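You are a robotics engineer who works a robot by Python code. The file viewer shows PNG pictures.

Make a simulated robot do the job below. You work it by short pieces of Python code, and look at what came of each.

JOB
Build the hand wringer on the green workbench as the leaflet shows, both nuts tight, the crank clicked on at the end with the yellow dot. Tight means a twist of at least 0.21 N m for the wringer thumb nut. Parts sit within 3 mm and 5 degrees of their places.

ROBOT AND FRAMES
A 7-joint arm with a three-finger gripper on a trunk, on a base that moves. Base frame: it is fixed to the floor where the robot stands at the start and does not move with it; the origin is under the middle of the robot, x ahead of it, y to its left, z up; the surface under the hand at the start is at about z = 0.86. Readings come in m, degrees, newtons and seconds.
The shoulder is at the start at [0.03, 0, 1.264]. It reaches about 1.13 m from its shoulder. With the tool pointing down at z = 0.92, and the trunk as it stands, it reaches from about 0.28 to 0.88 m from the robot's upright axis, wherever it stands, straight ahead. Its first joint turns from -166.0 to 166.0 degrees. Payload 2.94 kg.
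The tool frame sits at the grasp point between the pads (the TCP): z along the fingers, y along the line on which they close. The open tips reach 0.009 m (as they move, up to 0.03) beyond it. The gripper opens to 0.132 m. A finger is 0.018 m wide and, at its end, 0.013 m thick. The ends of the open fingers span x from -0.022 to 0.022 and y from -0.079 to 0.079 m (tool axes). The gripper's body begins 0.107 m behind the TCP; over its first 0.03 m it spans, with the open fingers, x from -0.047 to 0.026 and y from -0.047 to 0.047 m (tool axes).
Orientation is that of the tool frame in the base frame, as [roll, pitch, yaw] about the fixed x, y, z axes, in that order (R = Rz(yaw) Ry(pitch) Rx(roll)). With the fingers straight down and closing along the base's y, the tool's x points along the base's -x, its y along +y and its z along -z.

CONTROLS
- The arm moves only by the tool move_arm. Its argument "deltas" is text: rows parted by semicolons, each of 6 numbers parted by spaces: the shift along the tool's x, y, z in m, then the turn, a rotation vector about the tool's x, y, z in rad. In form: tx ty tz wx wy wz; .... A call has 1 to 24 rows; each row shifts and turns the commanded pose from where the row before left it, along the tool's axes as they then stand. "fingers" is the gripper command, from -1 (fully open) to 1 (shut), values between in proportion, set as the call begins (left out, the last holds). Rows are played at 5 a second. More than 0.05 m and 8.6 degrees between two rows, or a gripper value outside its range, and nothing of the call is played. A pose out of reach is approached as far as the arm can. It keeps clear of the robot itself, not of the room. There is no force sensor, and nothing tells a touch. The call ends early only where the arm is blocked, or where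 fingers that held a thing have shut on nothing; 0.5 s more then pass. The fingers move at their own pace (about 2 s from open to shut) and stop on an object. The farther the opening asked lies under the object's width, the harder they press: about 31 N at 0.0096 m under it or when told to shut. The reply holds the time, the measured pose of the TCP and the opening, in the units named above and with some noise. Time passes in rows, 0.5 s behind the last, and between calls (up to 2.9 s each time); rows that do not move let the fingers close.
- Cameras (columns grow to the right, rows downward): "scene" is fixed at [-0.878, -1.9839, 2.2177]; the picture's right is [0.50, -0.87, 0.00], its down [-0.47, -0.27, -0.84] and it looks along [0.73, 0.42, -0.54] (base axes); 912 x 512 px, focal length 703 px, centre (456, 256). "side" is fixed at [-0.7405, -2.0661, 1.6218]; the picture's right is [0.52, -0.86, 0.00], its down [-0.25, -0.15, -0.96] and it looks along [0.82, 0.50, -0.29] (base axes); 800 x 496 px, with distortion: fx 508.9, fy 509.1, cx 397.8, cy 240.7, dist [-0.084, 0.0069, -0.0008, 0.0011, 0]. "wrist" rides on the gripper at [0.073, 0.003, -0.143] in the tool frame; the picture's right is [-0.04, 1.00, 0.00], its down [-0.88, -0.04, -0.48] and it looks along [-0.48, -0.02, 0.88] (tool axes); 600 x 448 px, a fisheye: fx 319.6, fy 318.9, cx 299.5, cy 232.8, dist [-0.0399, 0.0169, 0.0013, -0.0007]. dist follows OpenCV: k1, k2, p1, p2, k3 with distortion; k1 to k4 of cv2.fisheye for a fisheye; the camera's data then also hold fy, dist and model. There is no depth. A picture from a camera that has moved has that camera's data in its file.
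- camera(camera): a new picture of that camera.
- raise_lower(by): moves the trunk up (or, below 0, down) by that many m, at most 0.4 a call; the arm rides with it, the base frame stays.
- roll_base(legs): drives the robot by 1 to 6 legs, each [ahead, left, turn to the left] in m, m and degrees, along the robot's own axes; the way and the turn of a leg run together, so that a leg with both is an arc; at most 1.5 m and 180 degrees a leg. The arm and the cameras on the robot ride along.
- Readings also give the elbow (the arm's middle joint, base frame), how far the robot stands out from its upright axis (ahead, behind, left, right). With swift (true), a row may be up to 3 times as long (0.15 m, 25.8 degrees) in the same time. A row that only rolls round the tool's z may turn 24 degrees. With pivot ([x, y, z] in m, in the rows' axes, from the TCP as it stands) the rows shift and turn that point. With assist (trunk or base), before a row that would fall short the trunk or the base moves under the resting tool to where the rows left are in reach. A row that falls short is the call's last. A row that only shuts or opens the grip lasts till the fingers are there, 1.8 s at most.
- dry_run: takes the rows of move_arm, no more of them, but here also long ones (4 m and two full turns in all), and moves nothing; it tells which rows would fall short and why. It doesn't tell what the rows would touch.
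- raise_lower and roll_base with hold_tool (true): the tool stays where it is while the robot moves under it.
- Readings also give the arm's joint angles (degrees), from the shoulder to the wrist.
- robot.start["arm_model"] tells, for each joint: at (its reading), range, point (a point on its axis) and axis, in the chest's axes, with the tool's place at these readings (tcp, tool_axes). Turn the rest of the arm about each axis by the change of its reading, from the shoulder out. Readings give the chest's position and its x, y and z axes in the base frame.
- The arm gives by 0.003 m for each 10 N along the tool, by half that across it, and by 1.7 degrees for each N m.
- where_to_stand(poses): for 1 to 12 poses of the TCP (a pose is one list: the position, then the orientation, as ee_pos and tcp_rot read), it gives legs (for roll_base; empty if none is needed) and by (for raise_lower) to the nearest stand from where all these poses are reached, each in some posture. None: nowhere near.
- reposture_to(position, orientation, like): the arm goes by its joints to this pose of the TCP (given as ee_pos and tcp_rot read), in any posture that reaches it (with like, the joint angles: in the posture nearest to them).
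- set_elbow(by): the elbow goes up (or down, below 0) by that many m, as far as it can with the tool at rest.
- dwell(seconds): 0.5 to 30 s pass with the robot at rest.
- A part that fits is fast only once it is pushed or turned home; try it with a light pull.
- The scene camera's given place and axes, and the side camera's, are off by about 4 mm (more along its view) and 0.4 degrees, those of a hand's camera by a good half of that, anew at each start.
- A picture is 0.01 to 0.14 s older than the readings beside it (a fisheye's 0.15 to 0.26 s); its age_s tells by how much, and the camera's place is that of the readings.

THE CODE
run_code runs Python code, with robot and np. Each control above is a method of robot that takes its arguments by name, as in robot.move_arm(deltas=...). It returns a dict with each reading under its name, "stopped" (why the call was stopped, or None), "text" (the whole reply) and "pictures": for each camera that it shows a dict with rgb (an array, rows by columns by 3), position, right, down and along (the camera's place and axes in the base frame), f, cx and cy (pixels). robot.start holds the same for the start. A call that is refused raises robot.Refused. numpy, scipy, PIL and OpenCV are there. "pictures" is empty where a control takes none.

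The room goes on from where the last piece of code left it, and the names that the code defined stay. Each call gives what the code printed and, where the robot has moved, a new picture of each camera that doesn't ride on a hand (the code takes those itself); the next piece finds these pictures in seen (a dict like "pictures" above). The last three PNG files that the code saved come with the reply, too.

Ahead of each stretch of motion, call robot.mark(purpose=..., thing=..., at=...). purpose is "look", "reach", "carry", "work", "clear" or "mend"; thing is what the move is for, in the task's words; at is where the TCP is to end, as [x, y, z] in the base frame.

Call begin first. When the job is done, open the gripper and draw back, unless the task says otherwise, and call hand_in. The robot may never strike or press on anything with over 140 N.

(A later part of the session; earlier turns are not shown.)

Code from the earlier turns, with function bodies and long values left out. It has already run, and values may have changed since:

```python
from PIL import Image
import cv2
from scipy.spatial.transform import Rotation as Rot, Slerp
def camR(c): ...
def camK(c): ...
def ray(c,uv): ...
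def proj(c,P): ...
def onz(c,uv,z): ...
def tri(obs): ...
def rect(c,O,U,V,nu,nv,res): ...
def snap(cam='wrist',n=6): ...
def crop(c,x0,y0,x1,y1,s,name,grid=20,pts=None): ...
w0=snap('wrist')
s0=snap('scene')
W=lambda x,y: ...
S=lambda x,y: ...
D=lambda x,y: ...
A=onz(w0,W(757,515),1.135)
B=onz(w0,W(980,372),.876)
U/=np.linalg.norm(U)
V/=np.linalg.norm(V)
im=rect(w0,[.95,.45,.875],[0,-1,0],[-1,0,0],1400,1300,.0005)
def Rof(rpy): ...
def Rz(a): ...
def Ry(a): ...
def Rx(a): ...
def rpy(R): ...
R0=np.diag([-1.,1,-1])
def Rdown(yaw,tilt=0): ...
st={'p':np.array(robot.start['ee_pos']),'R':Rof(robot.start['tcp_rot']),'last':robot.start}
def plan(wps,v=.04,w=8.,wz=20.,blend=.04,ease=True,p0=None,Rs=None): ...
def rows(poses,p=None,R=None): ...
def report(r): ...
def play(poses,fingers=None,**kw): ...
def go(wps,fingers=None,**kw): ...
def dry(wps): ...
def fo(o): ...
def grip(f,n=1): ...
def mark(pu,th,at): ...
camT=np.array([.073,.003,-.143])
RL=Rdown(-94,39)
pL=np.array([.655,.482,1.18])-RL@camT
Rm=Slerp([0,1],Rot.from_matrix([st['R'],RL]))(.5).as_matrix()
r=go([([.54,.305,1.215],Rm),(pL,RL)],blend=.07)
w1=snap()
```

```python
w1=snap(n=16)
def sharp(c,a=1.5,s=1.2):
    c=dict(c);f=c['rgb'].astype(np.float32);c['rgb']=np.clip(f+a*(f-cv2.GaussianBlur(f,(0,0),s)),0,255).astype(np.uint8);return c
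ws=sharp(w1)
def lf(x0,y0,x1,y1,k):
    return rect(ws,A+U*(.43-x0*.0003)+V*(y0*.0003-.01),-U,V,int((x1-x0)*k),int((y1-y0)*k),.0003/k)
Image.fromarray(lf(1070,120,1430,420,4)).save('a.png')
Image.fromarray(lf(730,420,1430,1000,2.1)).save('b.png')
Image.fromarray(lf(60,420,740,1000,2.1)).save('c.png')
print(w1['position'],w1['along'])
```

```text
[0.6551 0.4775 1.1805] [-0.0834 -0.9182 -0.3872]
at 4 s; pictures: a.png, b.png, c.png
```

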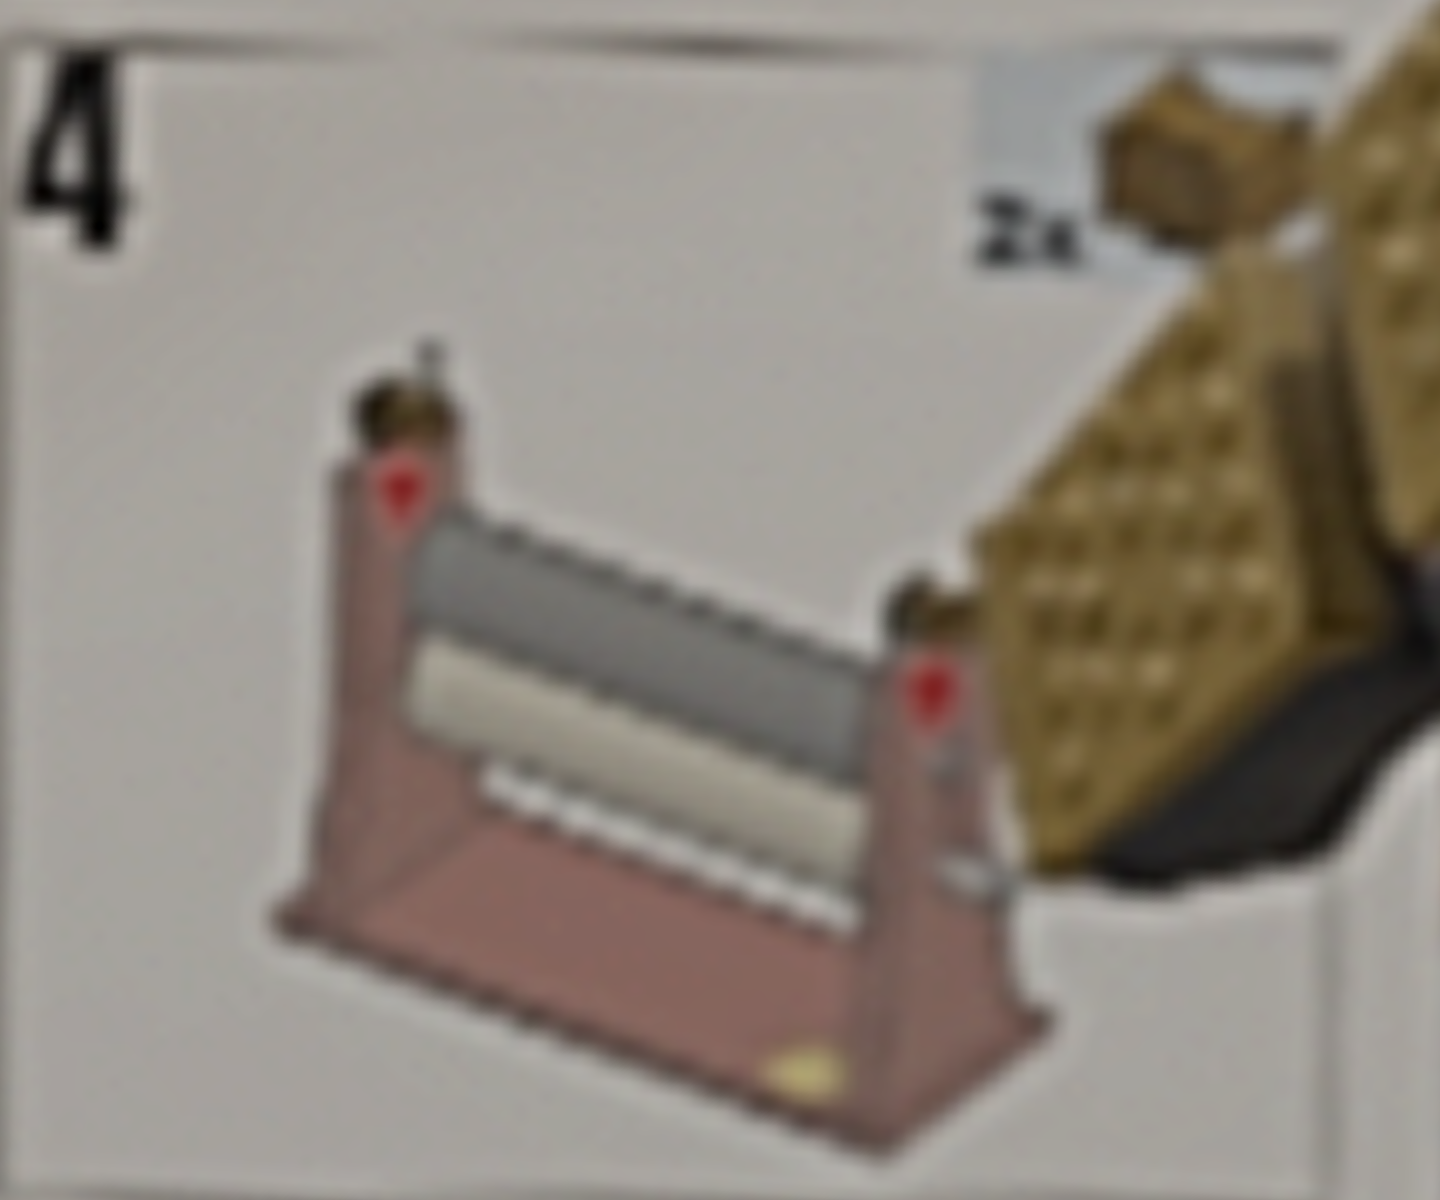

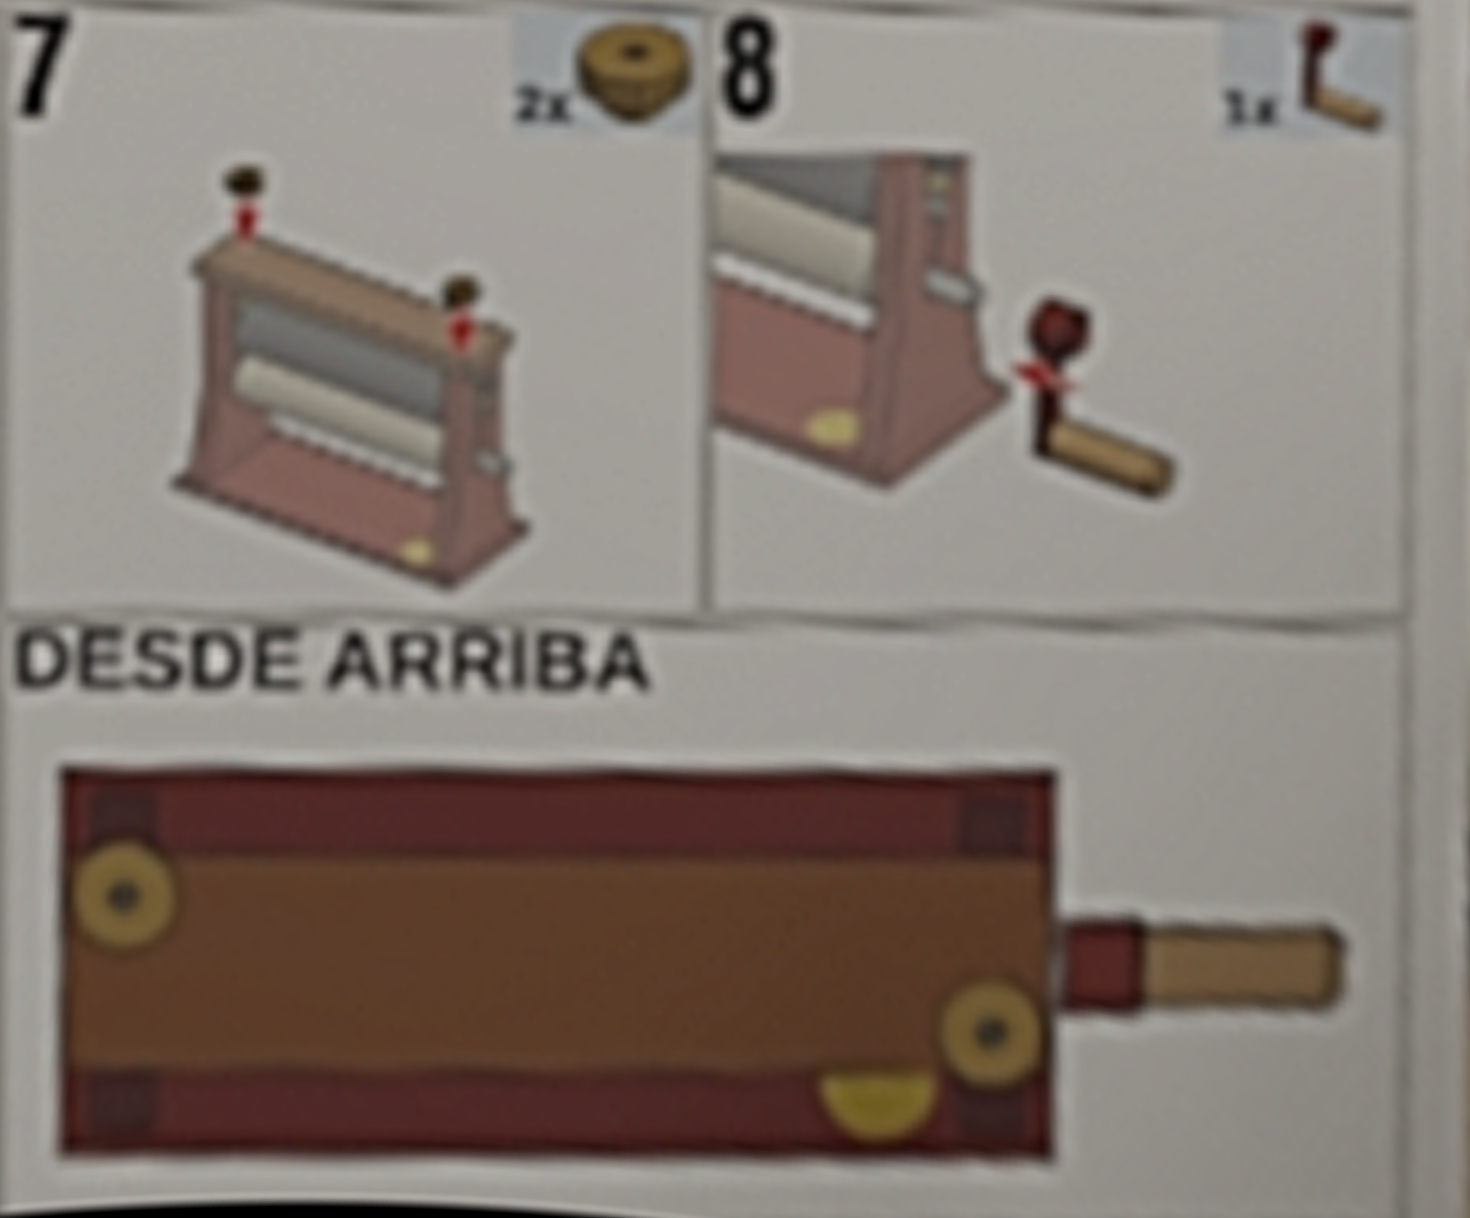

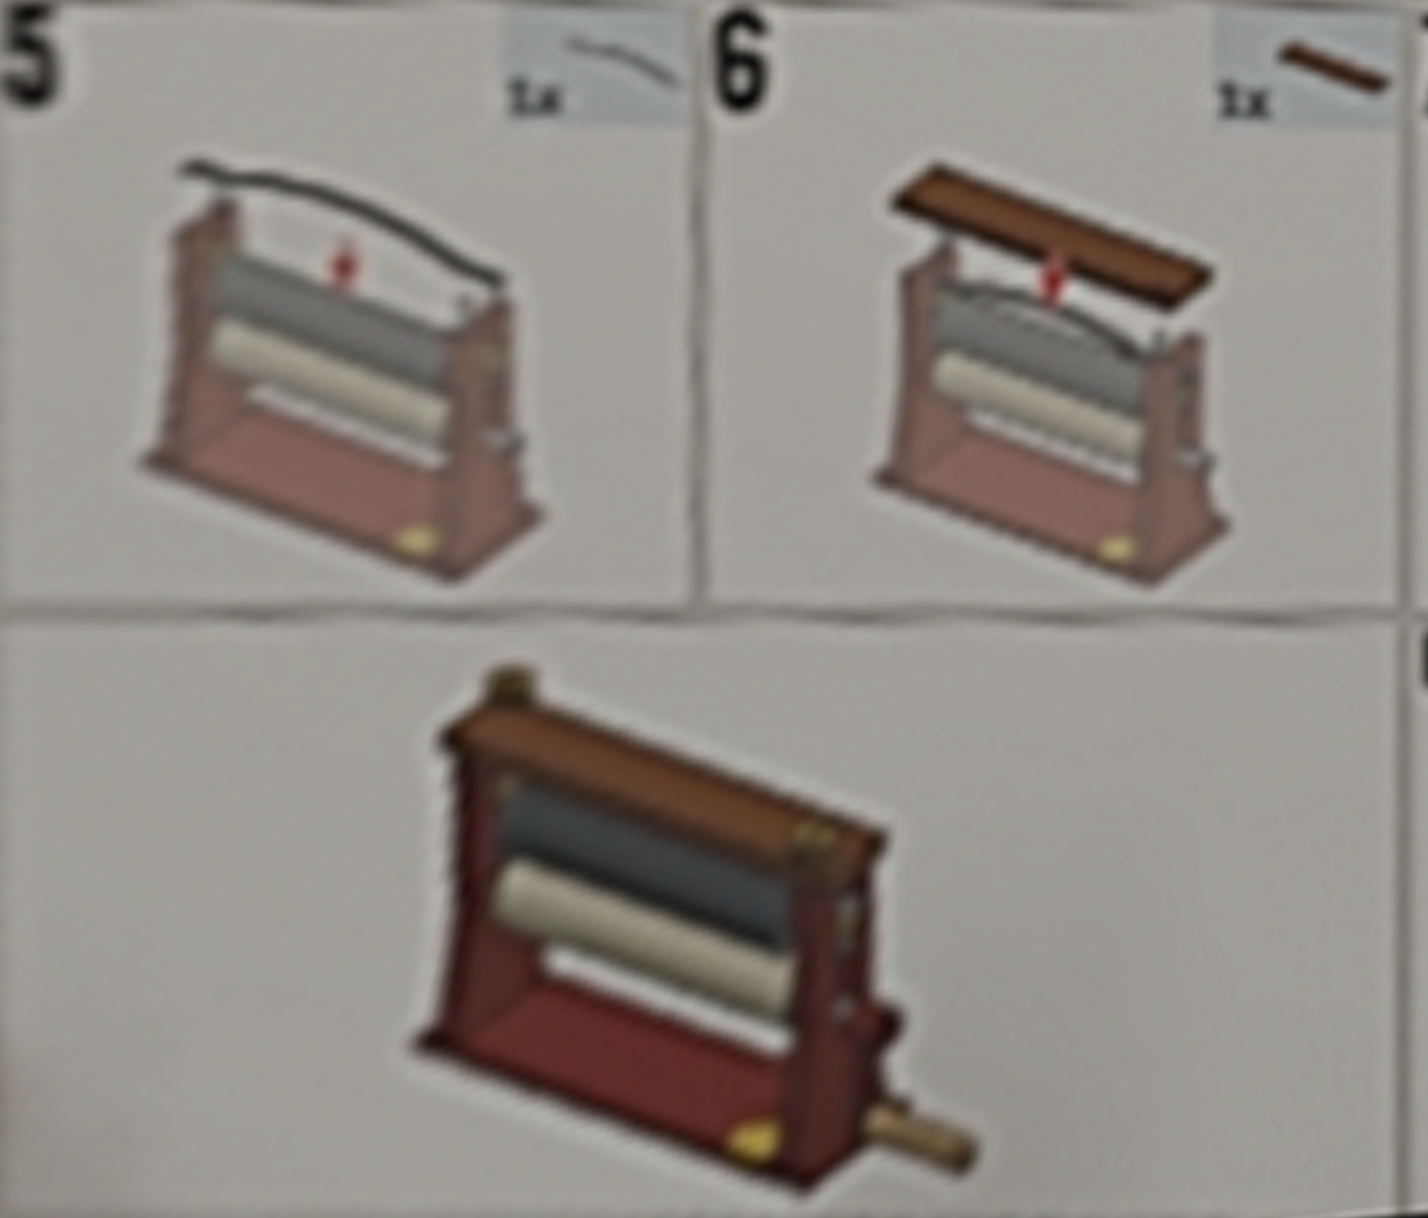

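```python
crop(w0,215,85,425,155,7,'a.png',10)
crop(w1,80,0,170,150,7,'b.png',10)
crop(s0,75,205,195,280,12,'c.png',10)
```

```text
at 4 s; pictures: a.png, b.png, c.png
```

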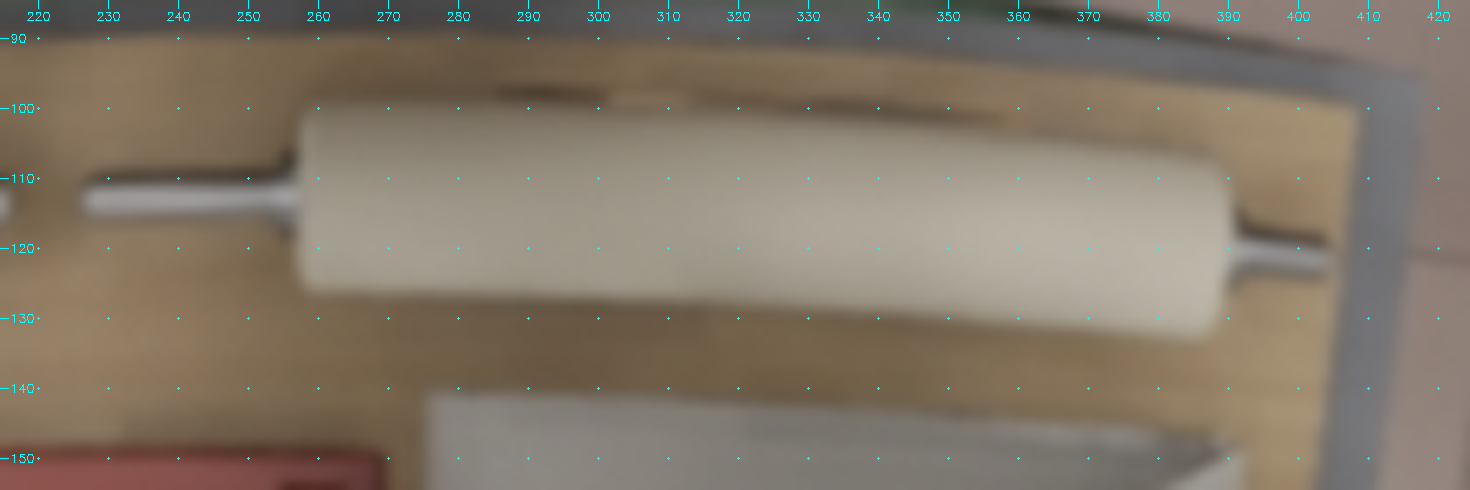

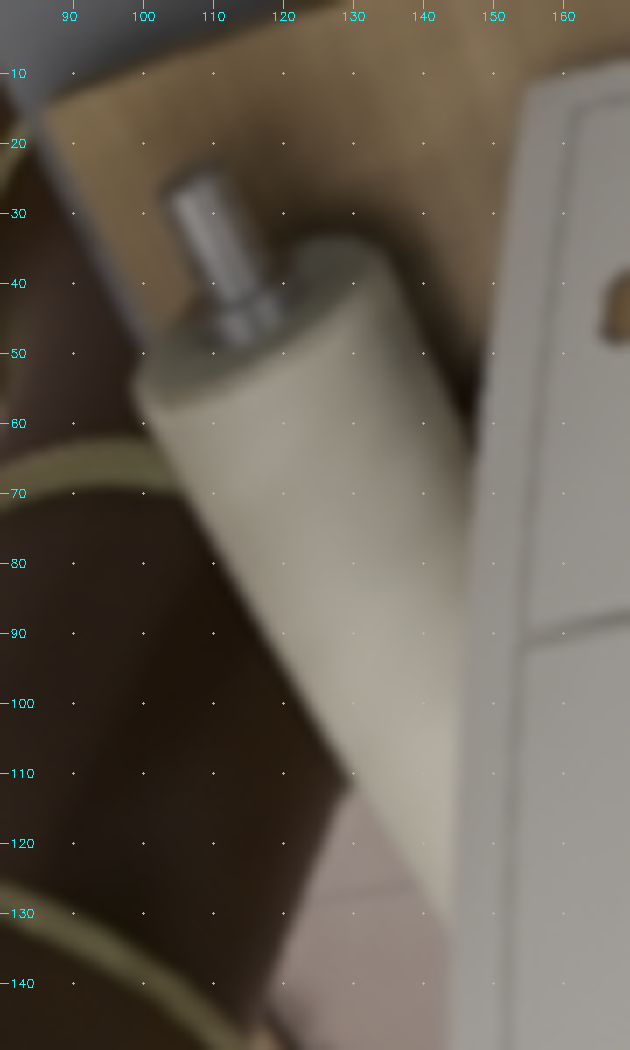

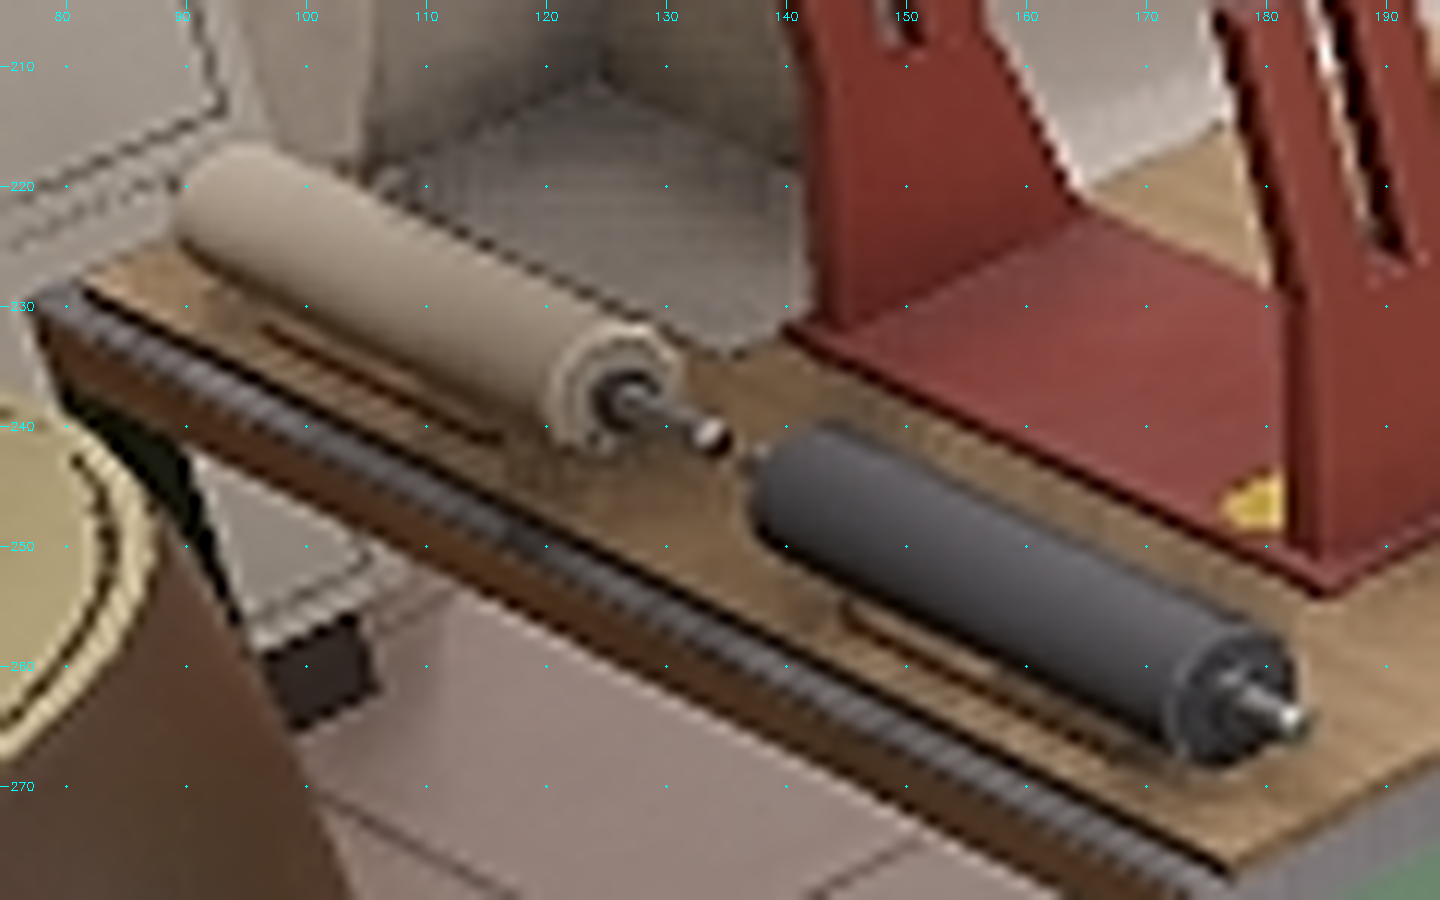

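```python
print('short end',tri([(w0,(404.3,121.3)),(w1,(106.5,25.5))]))
print('face',tri([(w0,(389.7,120)),(w1,(116.7,45.3))]))
print('board corner',tri([(w0,(409,99.5)),(w1,(85,15))]))
print('leaf bot',tri([(w0,(392,148)),(w1,(154.5,11.5))]))
print('leaf top',tri([(w0,(304,205)),(w1,(599-W(1109,348)[0],447-W(1109,348)[1]))]))
for z in (.89,.895):
    print(z,[onz(w0,u,z) for u in [(226,112.2),(257.3,112.8),(389.7,120),(404.3,121.3),(320,101),(320,128.3)]])
```

```text
short end (array([0.4539, 0.3727, 0.894 ]), [array([-1. ,  0.7]), array([-1.7, -0.5])])
face (array([0.4532, 0.3464, 0.8965]), [array([-1.6,  1.3]), array([-2.8, -0.8])])
board corner (array([0.4191, 0.3883, 0.8697]), [array([-0.8,  0.5]), array([-1.4, -0.4])])
leaf bot (array([0.5025, 0.3599, 0.8759]), [array([-0.3,  0.2]), array([-0.5, -0.2])])
leaf top (array([0.4897, 0.2101, 1.1362]), [array([-0.3,  0.5]), array([-0.5, -0.2])])
0.89 [array([0.4298, 0.0942, 0.89  ]), array([0.4355, 0.1436, 0.89  ]), array([0.4519, 0.3509, 0.89  ]), array([0.4532, 0.3757, 0.89  ]), array([0.4218, 0.2406, 0.89  ]), array([0.4656, 0.2393, 0.89  ])]
0.895 [array([0.4294, 0.0954, 0.895 ]), array([0.4349, 0.1443, 0.895 ]), array([0.4512, 0.3495, 0.895 ]), array([0.4525, 0.374 , 0.895 ]), array([0.4214, 0.2403, 0.895 ]), array([0.4647, 0.239 , 0.895 ])]
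at 4 s; pictures: none, as the robot has not moved
```

```python
c1=np.array([.443,.246,.893])
Rg1=Rz(-4.7)@Ry(-8)@Rdown(-90)
pre=c1-Rg1[:,2]*.10
mark('reach','cream roller',c1-Rg1[:,2]*.018)
Rm=Slerp([0,1],Rot.from_matrix([st['R'],Rg1]))(.7).as_matrix()
wps=[([.42,.315,1.105],Rm),(pre,Rg1)]
dry(wps)
r=go(wps,fingers=fo(.064),blend=.07)
w2=snap()
crop(w2,0,0,600,448,2.5,'w.png',50)
print(w2['position'],np.array(r['ee_pos'])+Rof(r['tcp_rot'])@camT)
```

```text
every row is in reach
t 6.5 pos [0.4295, 0.2475, 0.9939] rot [172.1, 0.0, 85.4] open 0.0644 | err mm [0.4 0.4 1.9] deg [0.  0.1 0.1] | q [-34.5, 6.0, 39.7, 107.8, -14.2, 20.7, 142.1] | stopped None
[0.4182 0.3192 1.1382] [0.4187 0.3216 1.136 ]
at 6 s; pictures: scene, side, w.png
```

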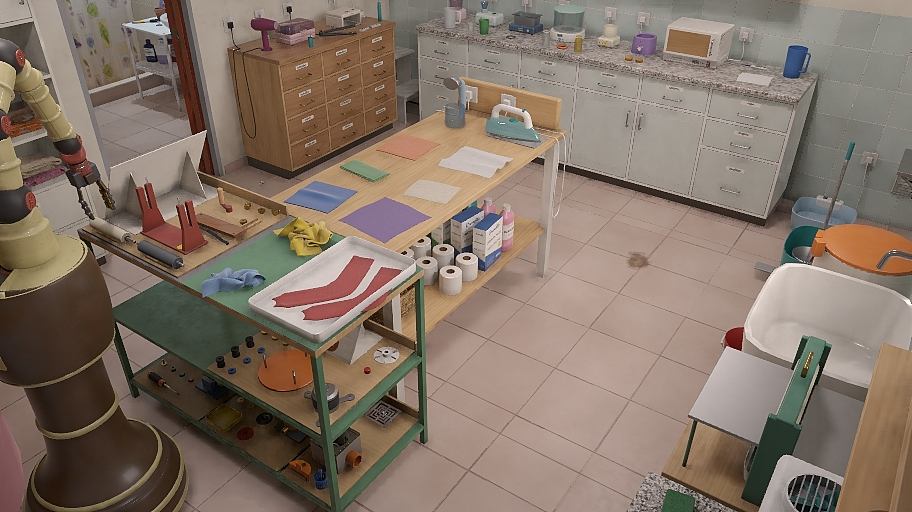

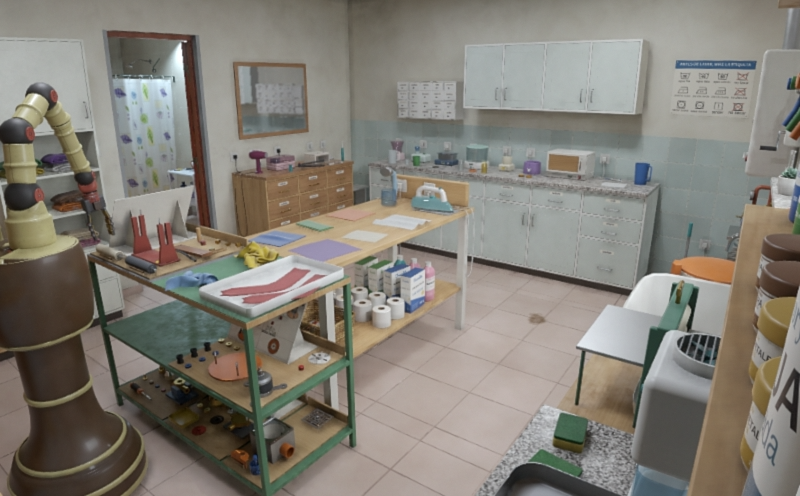

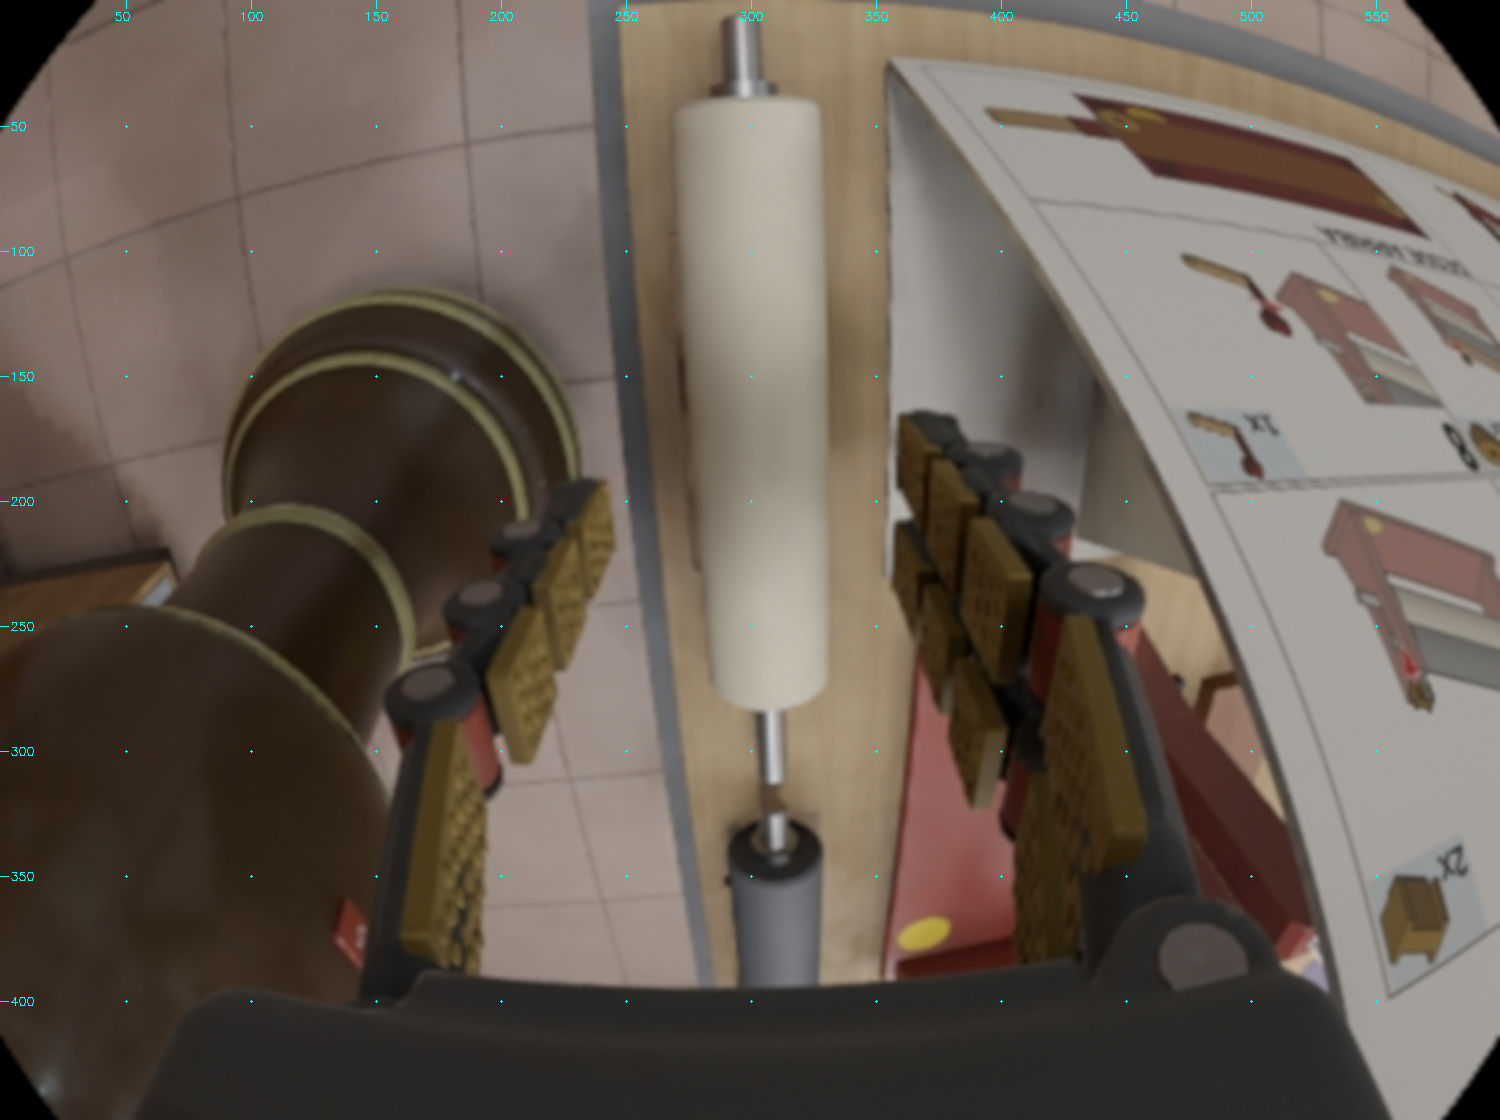

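```python
print(r['pictures'].keys())
for k,c in r['pictures'].items(): print(k,c['position'],c['along'])
w2b=snap();print(w2b['position'],w2['along'],w2b['along'])
Rs0=Rof(robot.start['tcp_rot'])
RC=Rs0.T@camR(w0);print(RC,Rs0.T@(w0['position']-robot.start['ee_pos']))
def toolpose(c):
    R=camR(c)@RC.T;return c['position']-R@camT,R
for c in (w1,w2,w2b):
    p_,R_=toolpose(c);print(p_,rpy(R_))
print(st['p'],rpy(st['R']))
ws=sharp(w2b)
Image.fromarray(lf(1070,100,1460,500,3)).save('a.png')
crop(w2b,220,0,440,400,3.5,'b.png',20)
print(np.abs(w2['rgb'].astype(float)-w2b['rgb']).mean())
```

```text
dict_keys([])
[0.4182 0.3192 1.1382] [ 0.0633 -0.4805 -0.8747] [ 0.0633 -0.4805 -0.8747]
[[-0.0436 -0.8789 -0.4751]
 [ 0.999  -0.0389 -0.0198]
 [-0.0011 -0.4755  0.8797]] [ 0.0709  0.0029 -0.1423]
[0.642  0.3315 1.1149] [-179.9264   38.8415   86.1102]
[0.429  0.2453 0.996 ] [172.1133  -0.0743  85.4613]
[0.429  0.2453 0.996 ] [172.1133  -0.0743  85.4613]
[0.4291 0.2471 0.992 ] [172.    0.   85.3]
2.435931299603175
at 6 s; pictures: a.png, b.png
```

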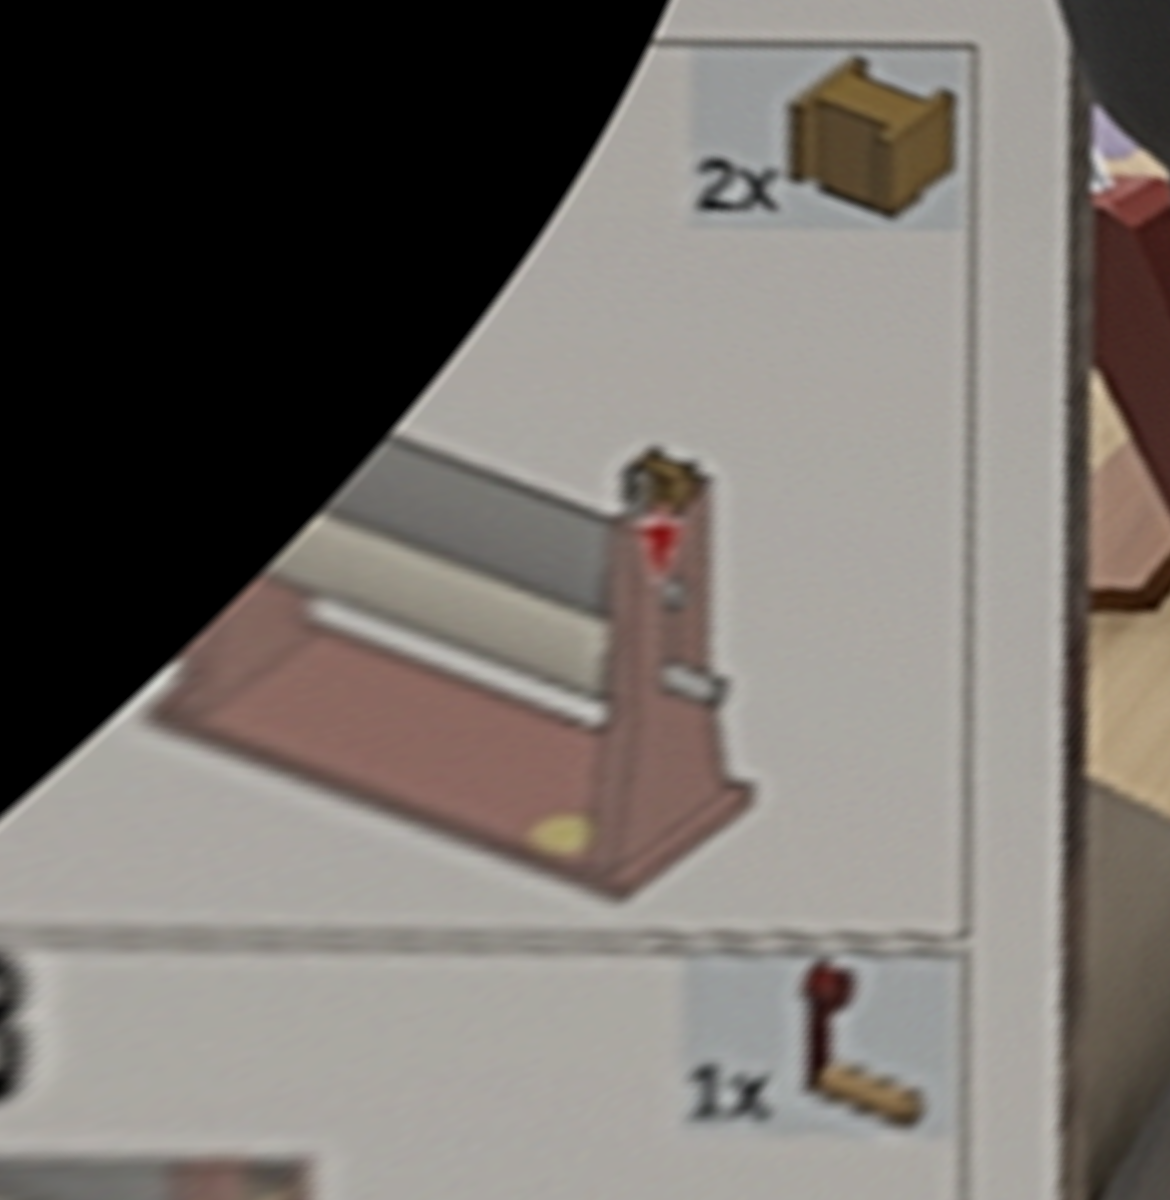

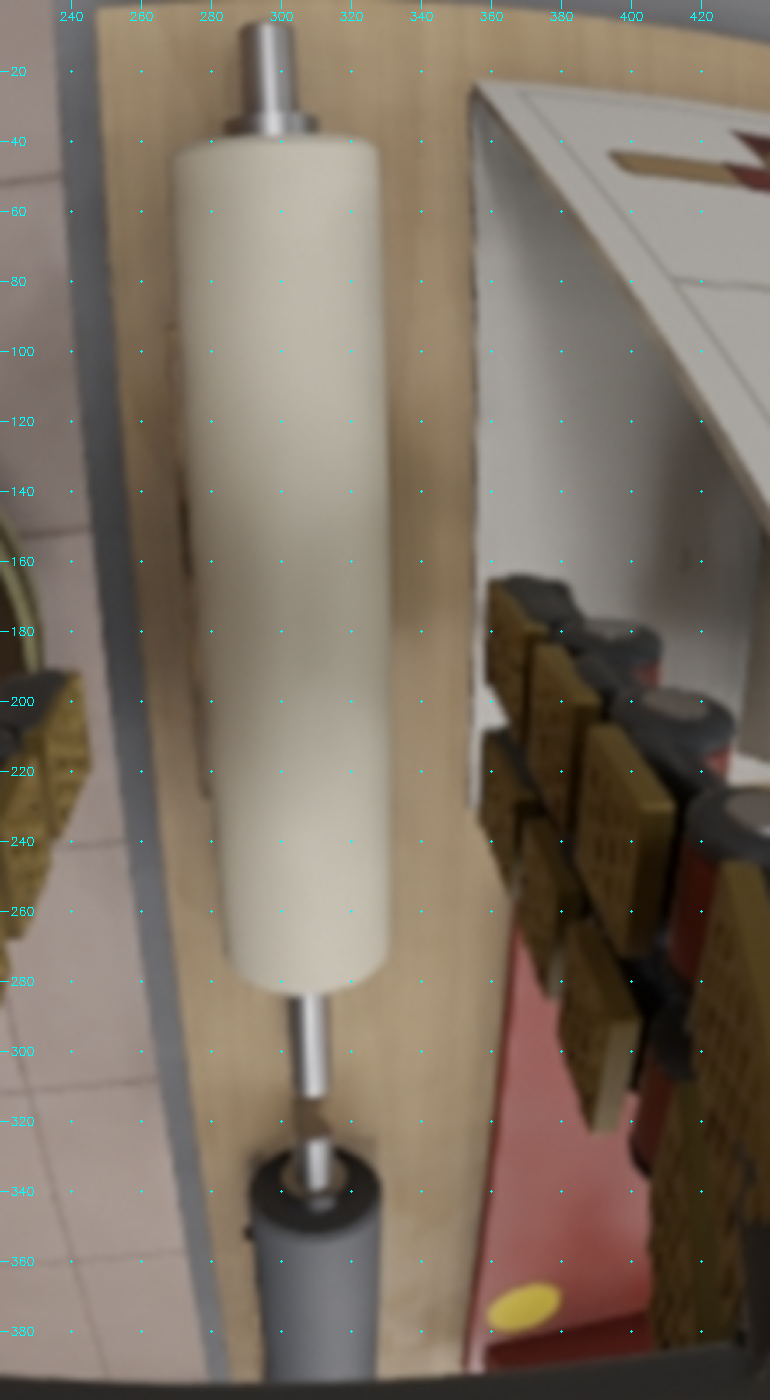

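```python
print('short end',tri([(w0,(404.3,121.3)),(w1,(106.5,25.5)),(w2,(295.7,6.3))]))
print('long end',tri([(w0,(226,112.2)),(w2,(308.7,310.3))]))
print('board corner',tri([(w0,(409,99.5)),(w1,(85,15)),(w2,(247,2))]))
print('leaf bot',tri([(w0,(392,148)),(w1,(154.5,11.5)),(w2,(355,23))]))
print('dot',tri([(w0,(149,163.7)),(w2,(369.3,373.2))]))
print('grey end',tri([(w0,(215.7,113.3)),(w2,(309.5,328))]))
camT=np.array([.071,.003,-.143])
def toolcam(c):
    d=dict(c);d['position']=camT.copy();d['right'],d['down'],d['along']=RC.T;return d
def onplane(c,uv,n,d0):
    d=ray(c,uv);o=np.array(c['position']);n=np.array(n,float)
    return o+d*((d0-o@n)/(d@n))[...,None]
t=toolcam(w2)
print('single tip',onplane(t,(242.5,192),[1,0,0],.009),onplane(t,(245.7,218),[1,0,0],-.009))
print('double tip',onplane(t,(359,165),[1,0,0],.022),onplane(t,(357,233),[1,0,0],-.022))
print('by y',onplane(t,(242.5,192),[0,1,0],-.0322),onplane(t,(359,165),[0,1,0],.0322))
for u in [(271.5,100),(330.3,100),(283,260),(331,260),(298,38.5)]: print(onplane(w2,u,Rg1[:,2],Rg1[:,2]@c1))
```

```text
short end (array([0.4549, 0.3729, 0.8951]), [array([-0.7,  1.4]), array([-1.5, -0.5]), array([-1.8,  0.5])])
long end (array([0.4316, 0.0956, 0.8966]), [array([0. , 1.5]), array([-2.3,  0.2])])
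board corner (array([0.4202, 0.3882, 0.8705]), [array([-0.7,  1.2]), array([-0.9, -0.3]), array([-1.9,  0.1])])
leaf bot (array([0.5037, 0.3598, 0.8777]), [array([-0.1,  1.2]), array([-0. ,  0.3]), array([-2.5, -0.4])])
dot (array([ 0.5032, -0.0562,  0.8893]), [array([0.2, 1.1]), array([-1.4,  0.2])])
grey end (array([0.4296, 0.0824, 0.9093]), [array([0. , 1.1]), array([-1.7,  0.1])])
single tip [ 0.009  -0.0315  0.0226] [-0.009  -0.0323  0.0263]
double tip [0.022  0.0334 0.0227] [-0.022   0.0342  0.0261]
by y [ 0.0077 -0.0322  0.026 ] [0.0239 0.0322 0.0162]
[0.4291 0.3009 0.8904]
[0.473  0.2955 0.8966]
[0.4175 0.1578 0.8904]
[0.4611 0.1524 0.8966]
[0.4549 0.3469 0.8935]
at 6 s; pictures: none, as the robot has not moved
```

```python
c1=np.array([.4445,.246,.894])
pg1=c1-Rg1[:,2]*.015
mark('reach','cream roller',pg1)
r=go([(pg1,Rg1)],v=.03)
r=grip(fo(.03))
w3=snap()
print(toolpose(w3)[0],rpy(toolpose(w3)[1]))
crop(w3,0,0,600,448,2.5,'w.png',50)
crop(snap('scene'),40,130,240,280,6,'s.png',20)
```

```text
t 7.8 pos [0.4435, 0.2451, 0.9105] rot [172.0, 0.1, 85.4] open 0.0644 | err mm [ 1.1 -1.1  1.6] deg [-0.1  0.   0.1] | q [-33.4, 15.6, 44.0, 101.8, -22.3, 13.0, 149.5] | stopped None
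t 9.0 pos [0.4416, 0.2444, 0.9115] rot [172.3, 0.2, 85.4] open 0.0432 | err mm [-0.8 -1.8  2.6] deg [-0.2  0.3  0.1] | q [-33.3, 15.9, 43.5, 102.0, -21.4, 13.2, 148.4] | stopped None
[0.4405 0.2459 0.9111] [172.3611   0.2898  85.4261]
at 9 s; pictures: scene, side, w.png, s.png
```

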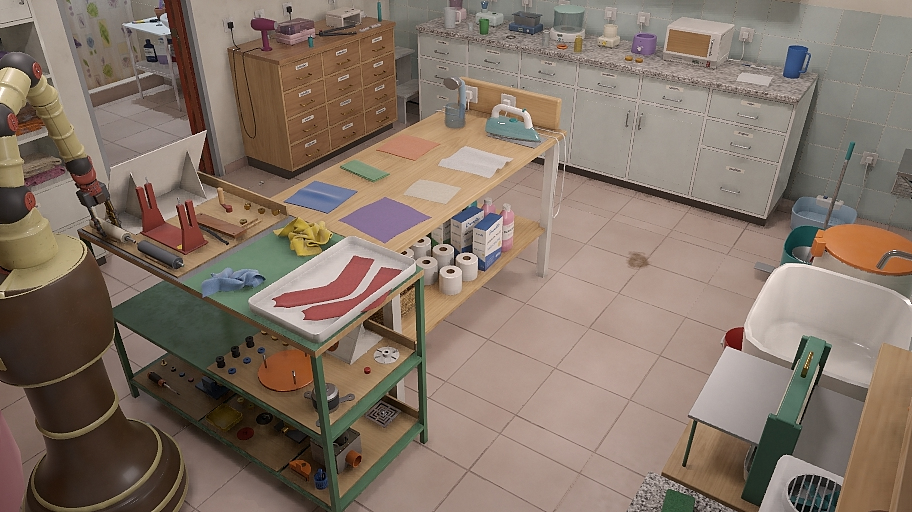

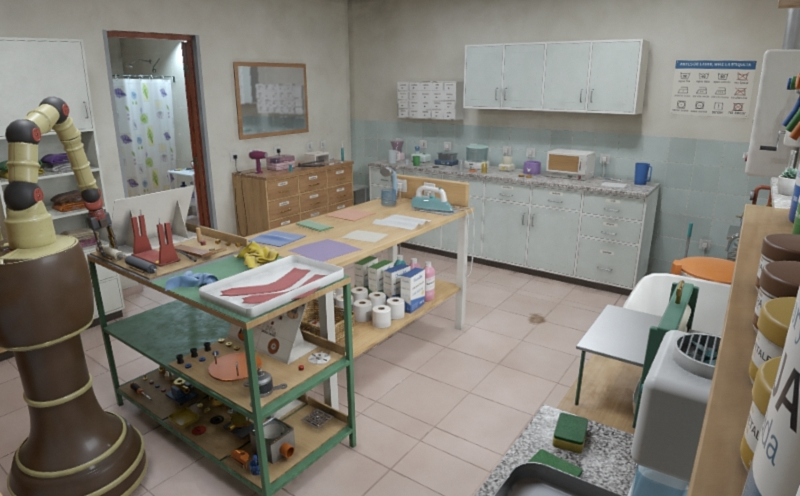

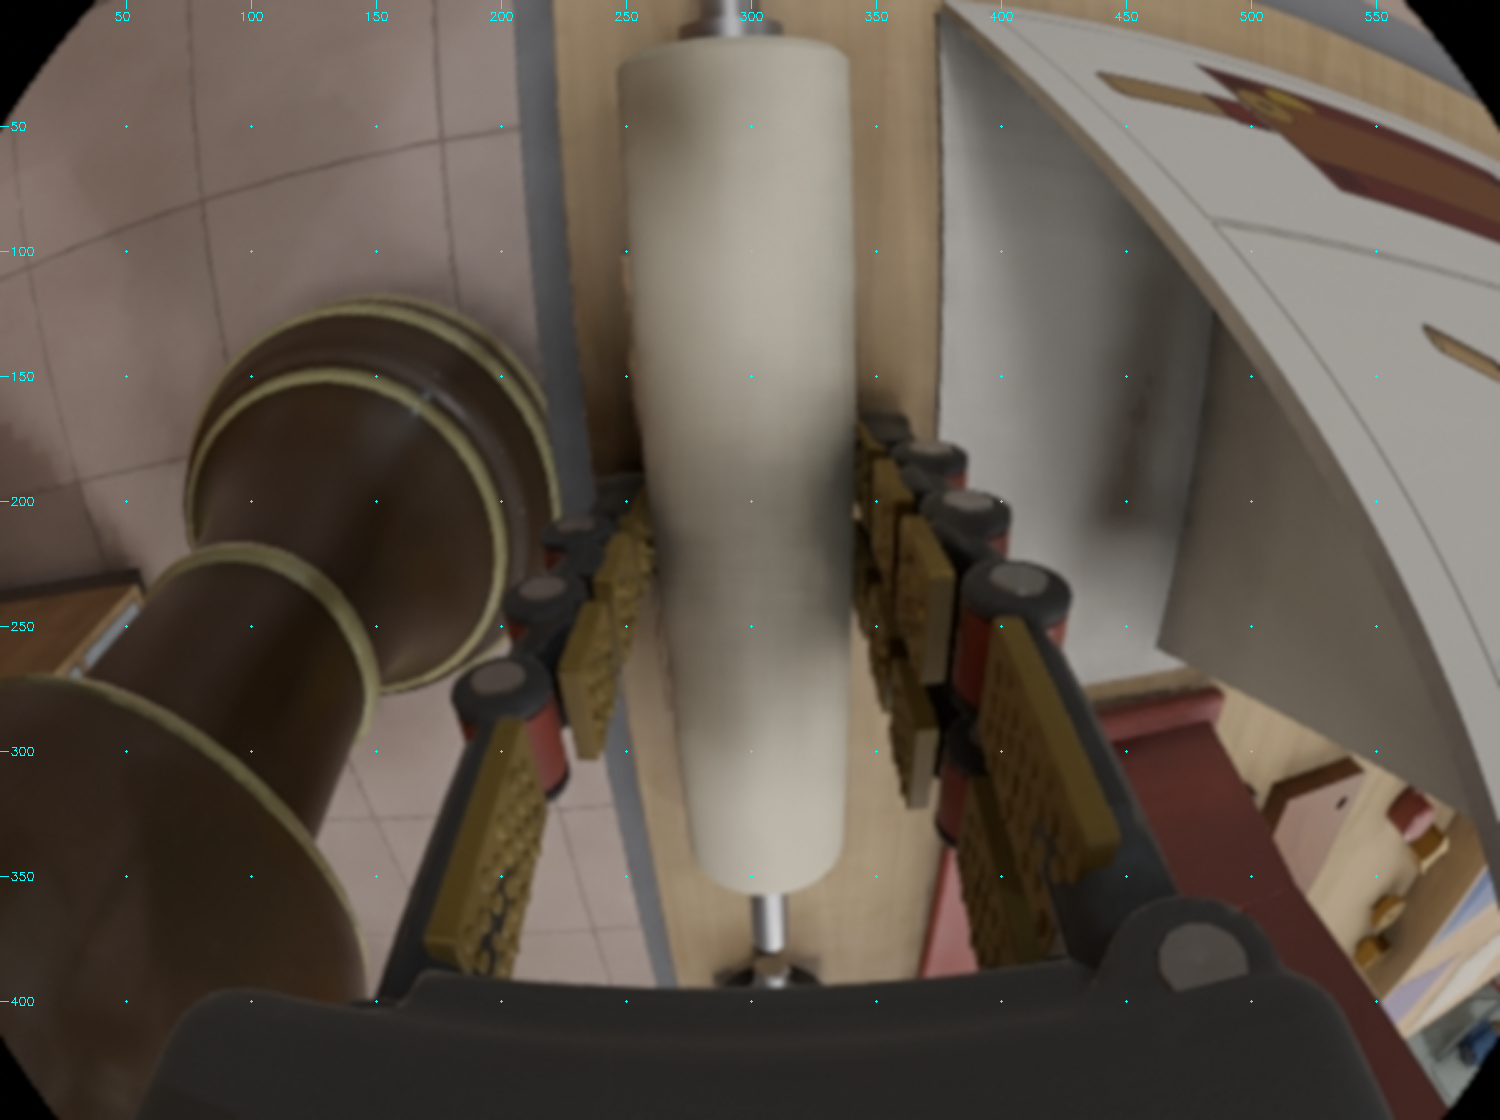

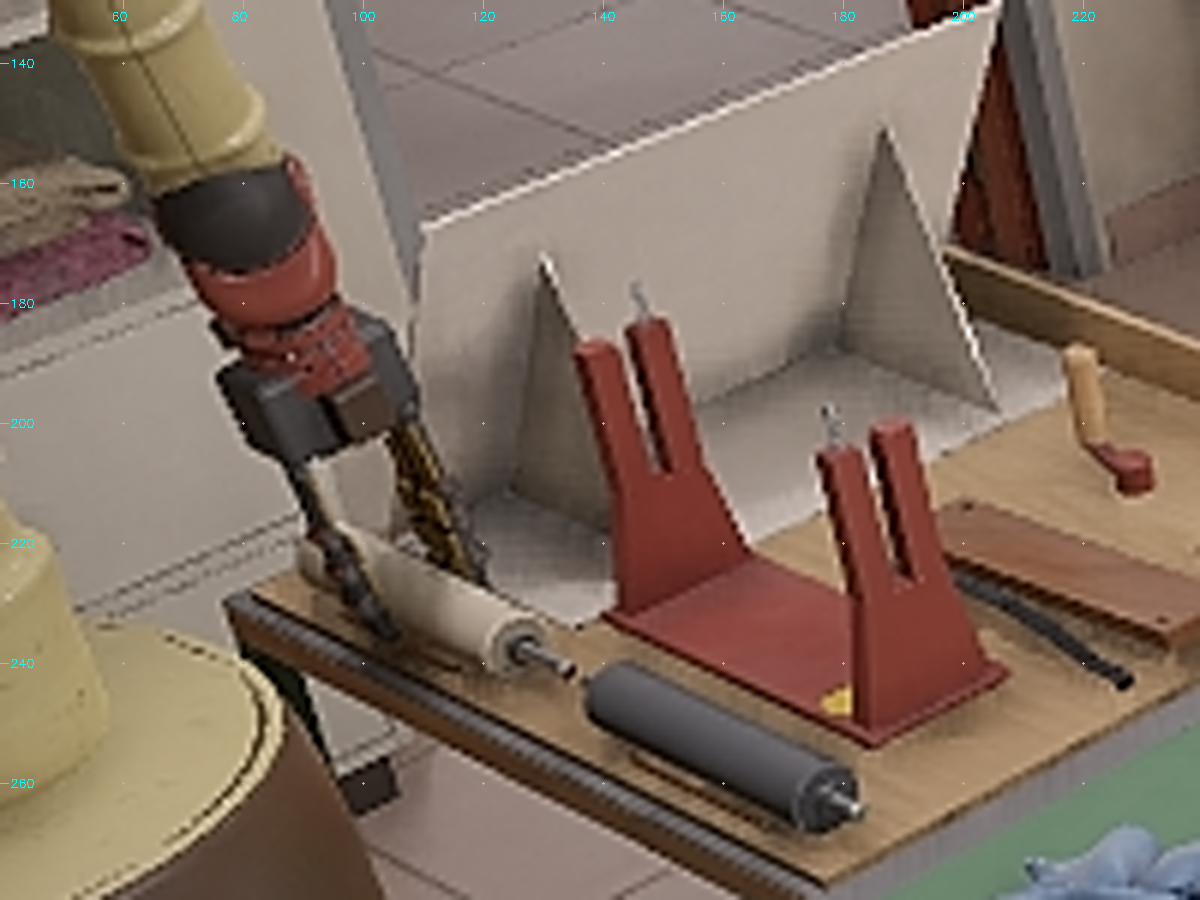

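```python
mark('carry','cream roller',[.536,.023,1.0])
r=go([([.432,.243,.99],None,.035),([.44,.06,1.115],None),([.47,.028,1.13],None)],blend=.05)
w4=snap()
print(toolpose(w4)[0],rpy(toolpose(w4)[1]))
crop(w4,0,0,600,448,2.5,'w.png',50)
```

```text
t 11.8 pos [0.4684, 0.0269, 1.1298] rot [172.2, 0.1, 85.4] open 0.0432 | err mm [-1.6 -1.1 -0.2] deg [-0.1  0.2  0.1] | q [-4.0, -6.8, 27.9, 117.3, -2.3, 33.6, 100.4] | stopped None
[0.4688 0.0268 1.1324] [172.0513   0.1193  85.4365]
at 12 s; pictures: scene, side, w.png
```

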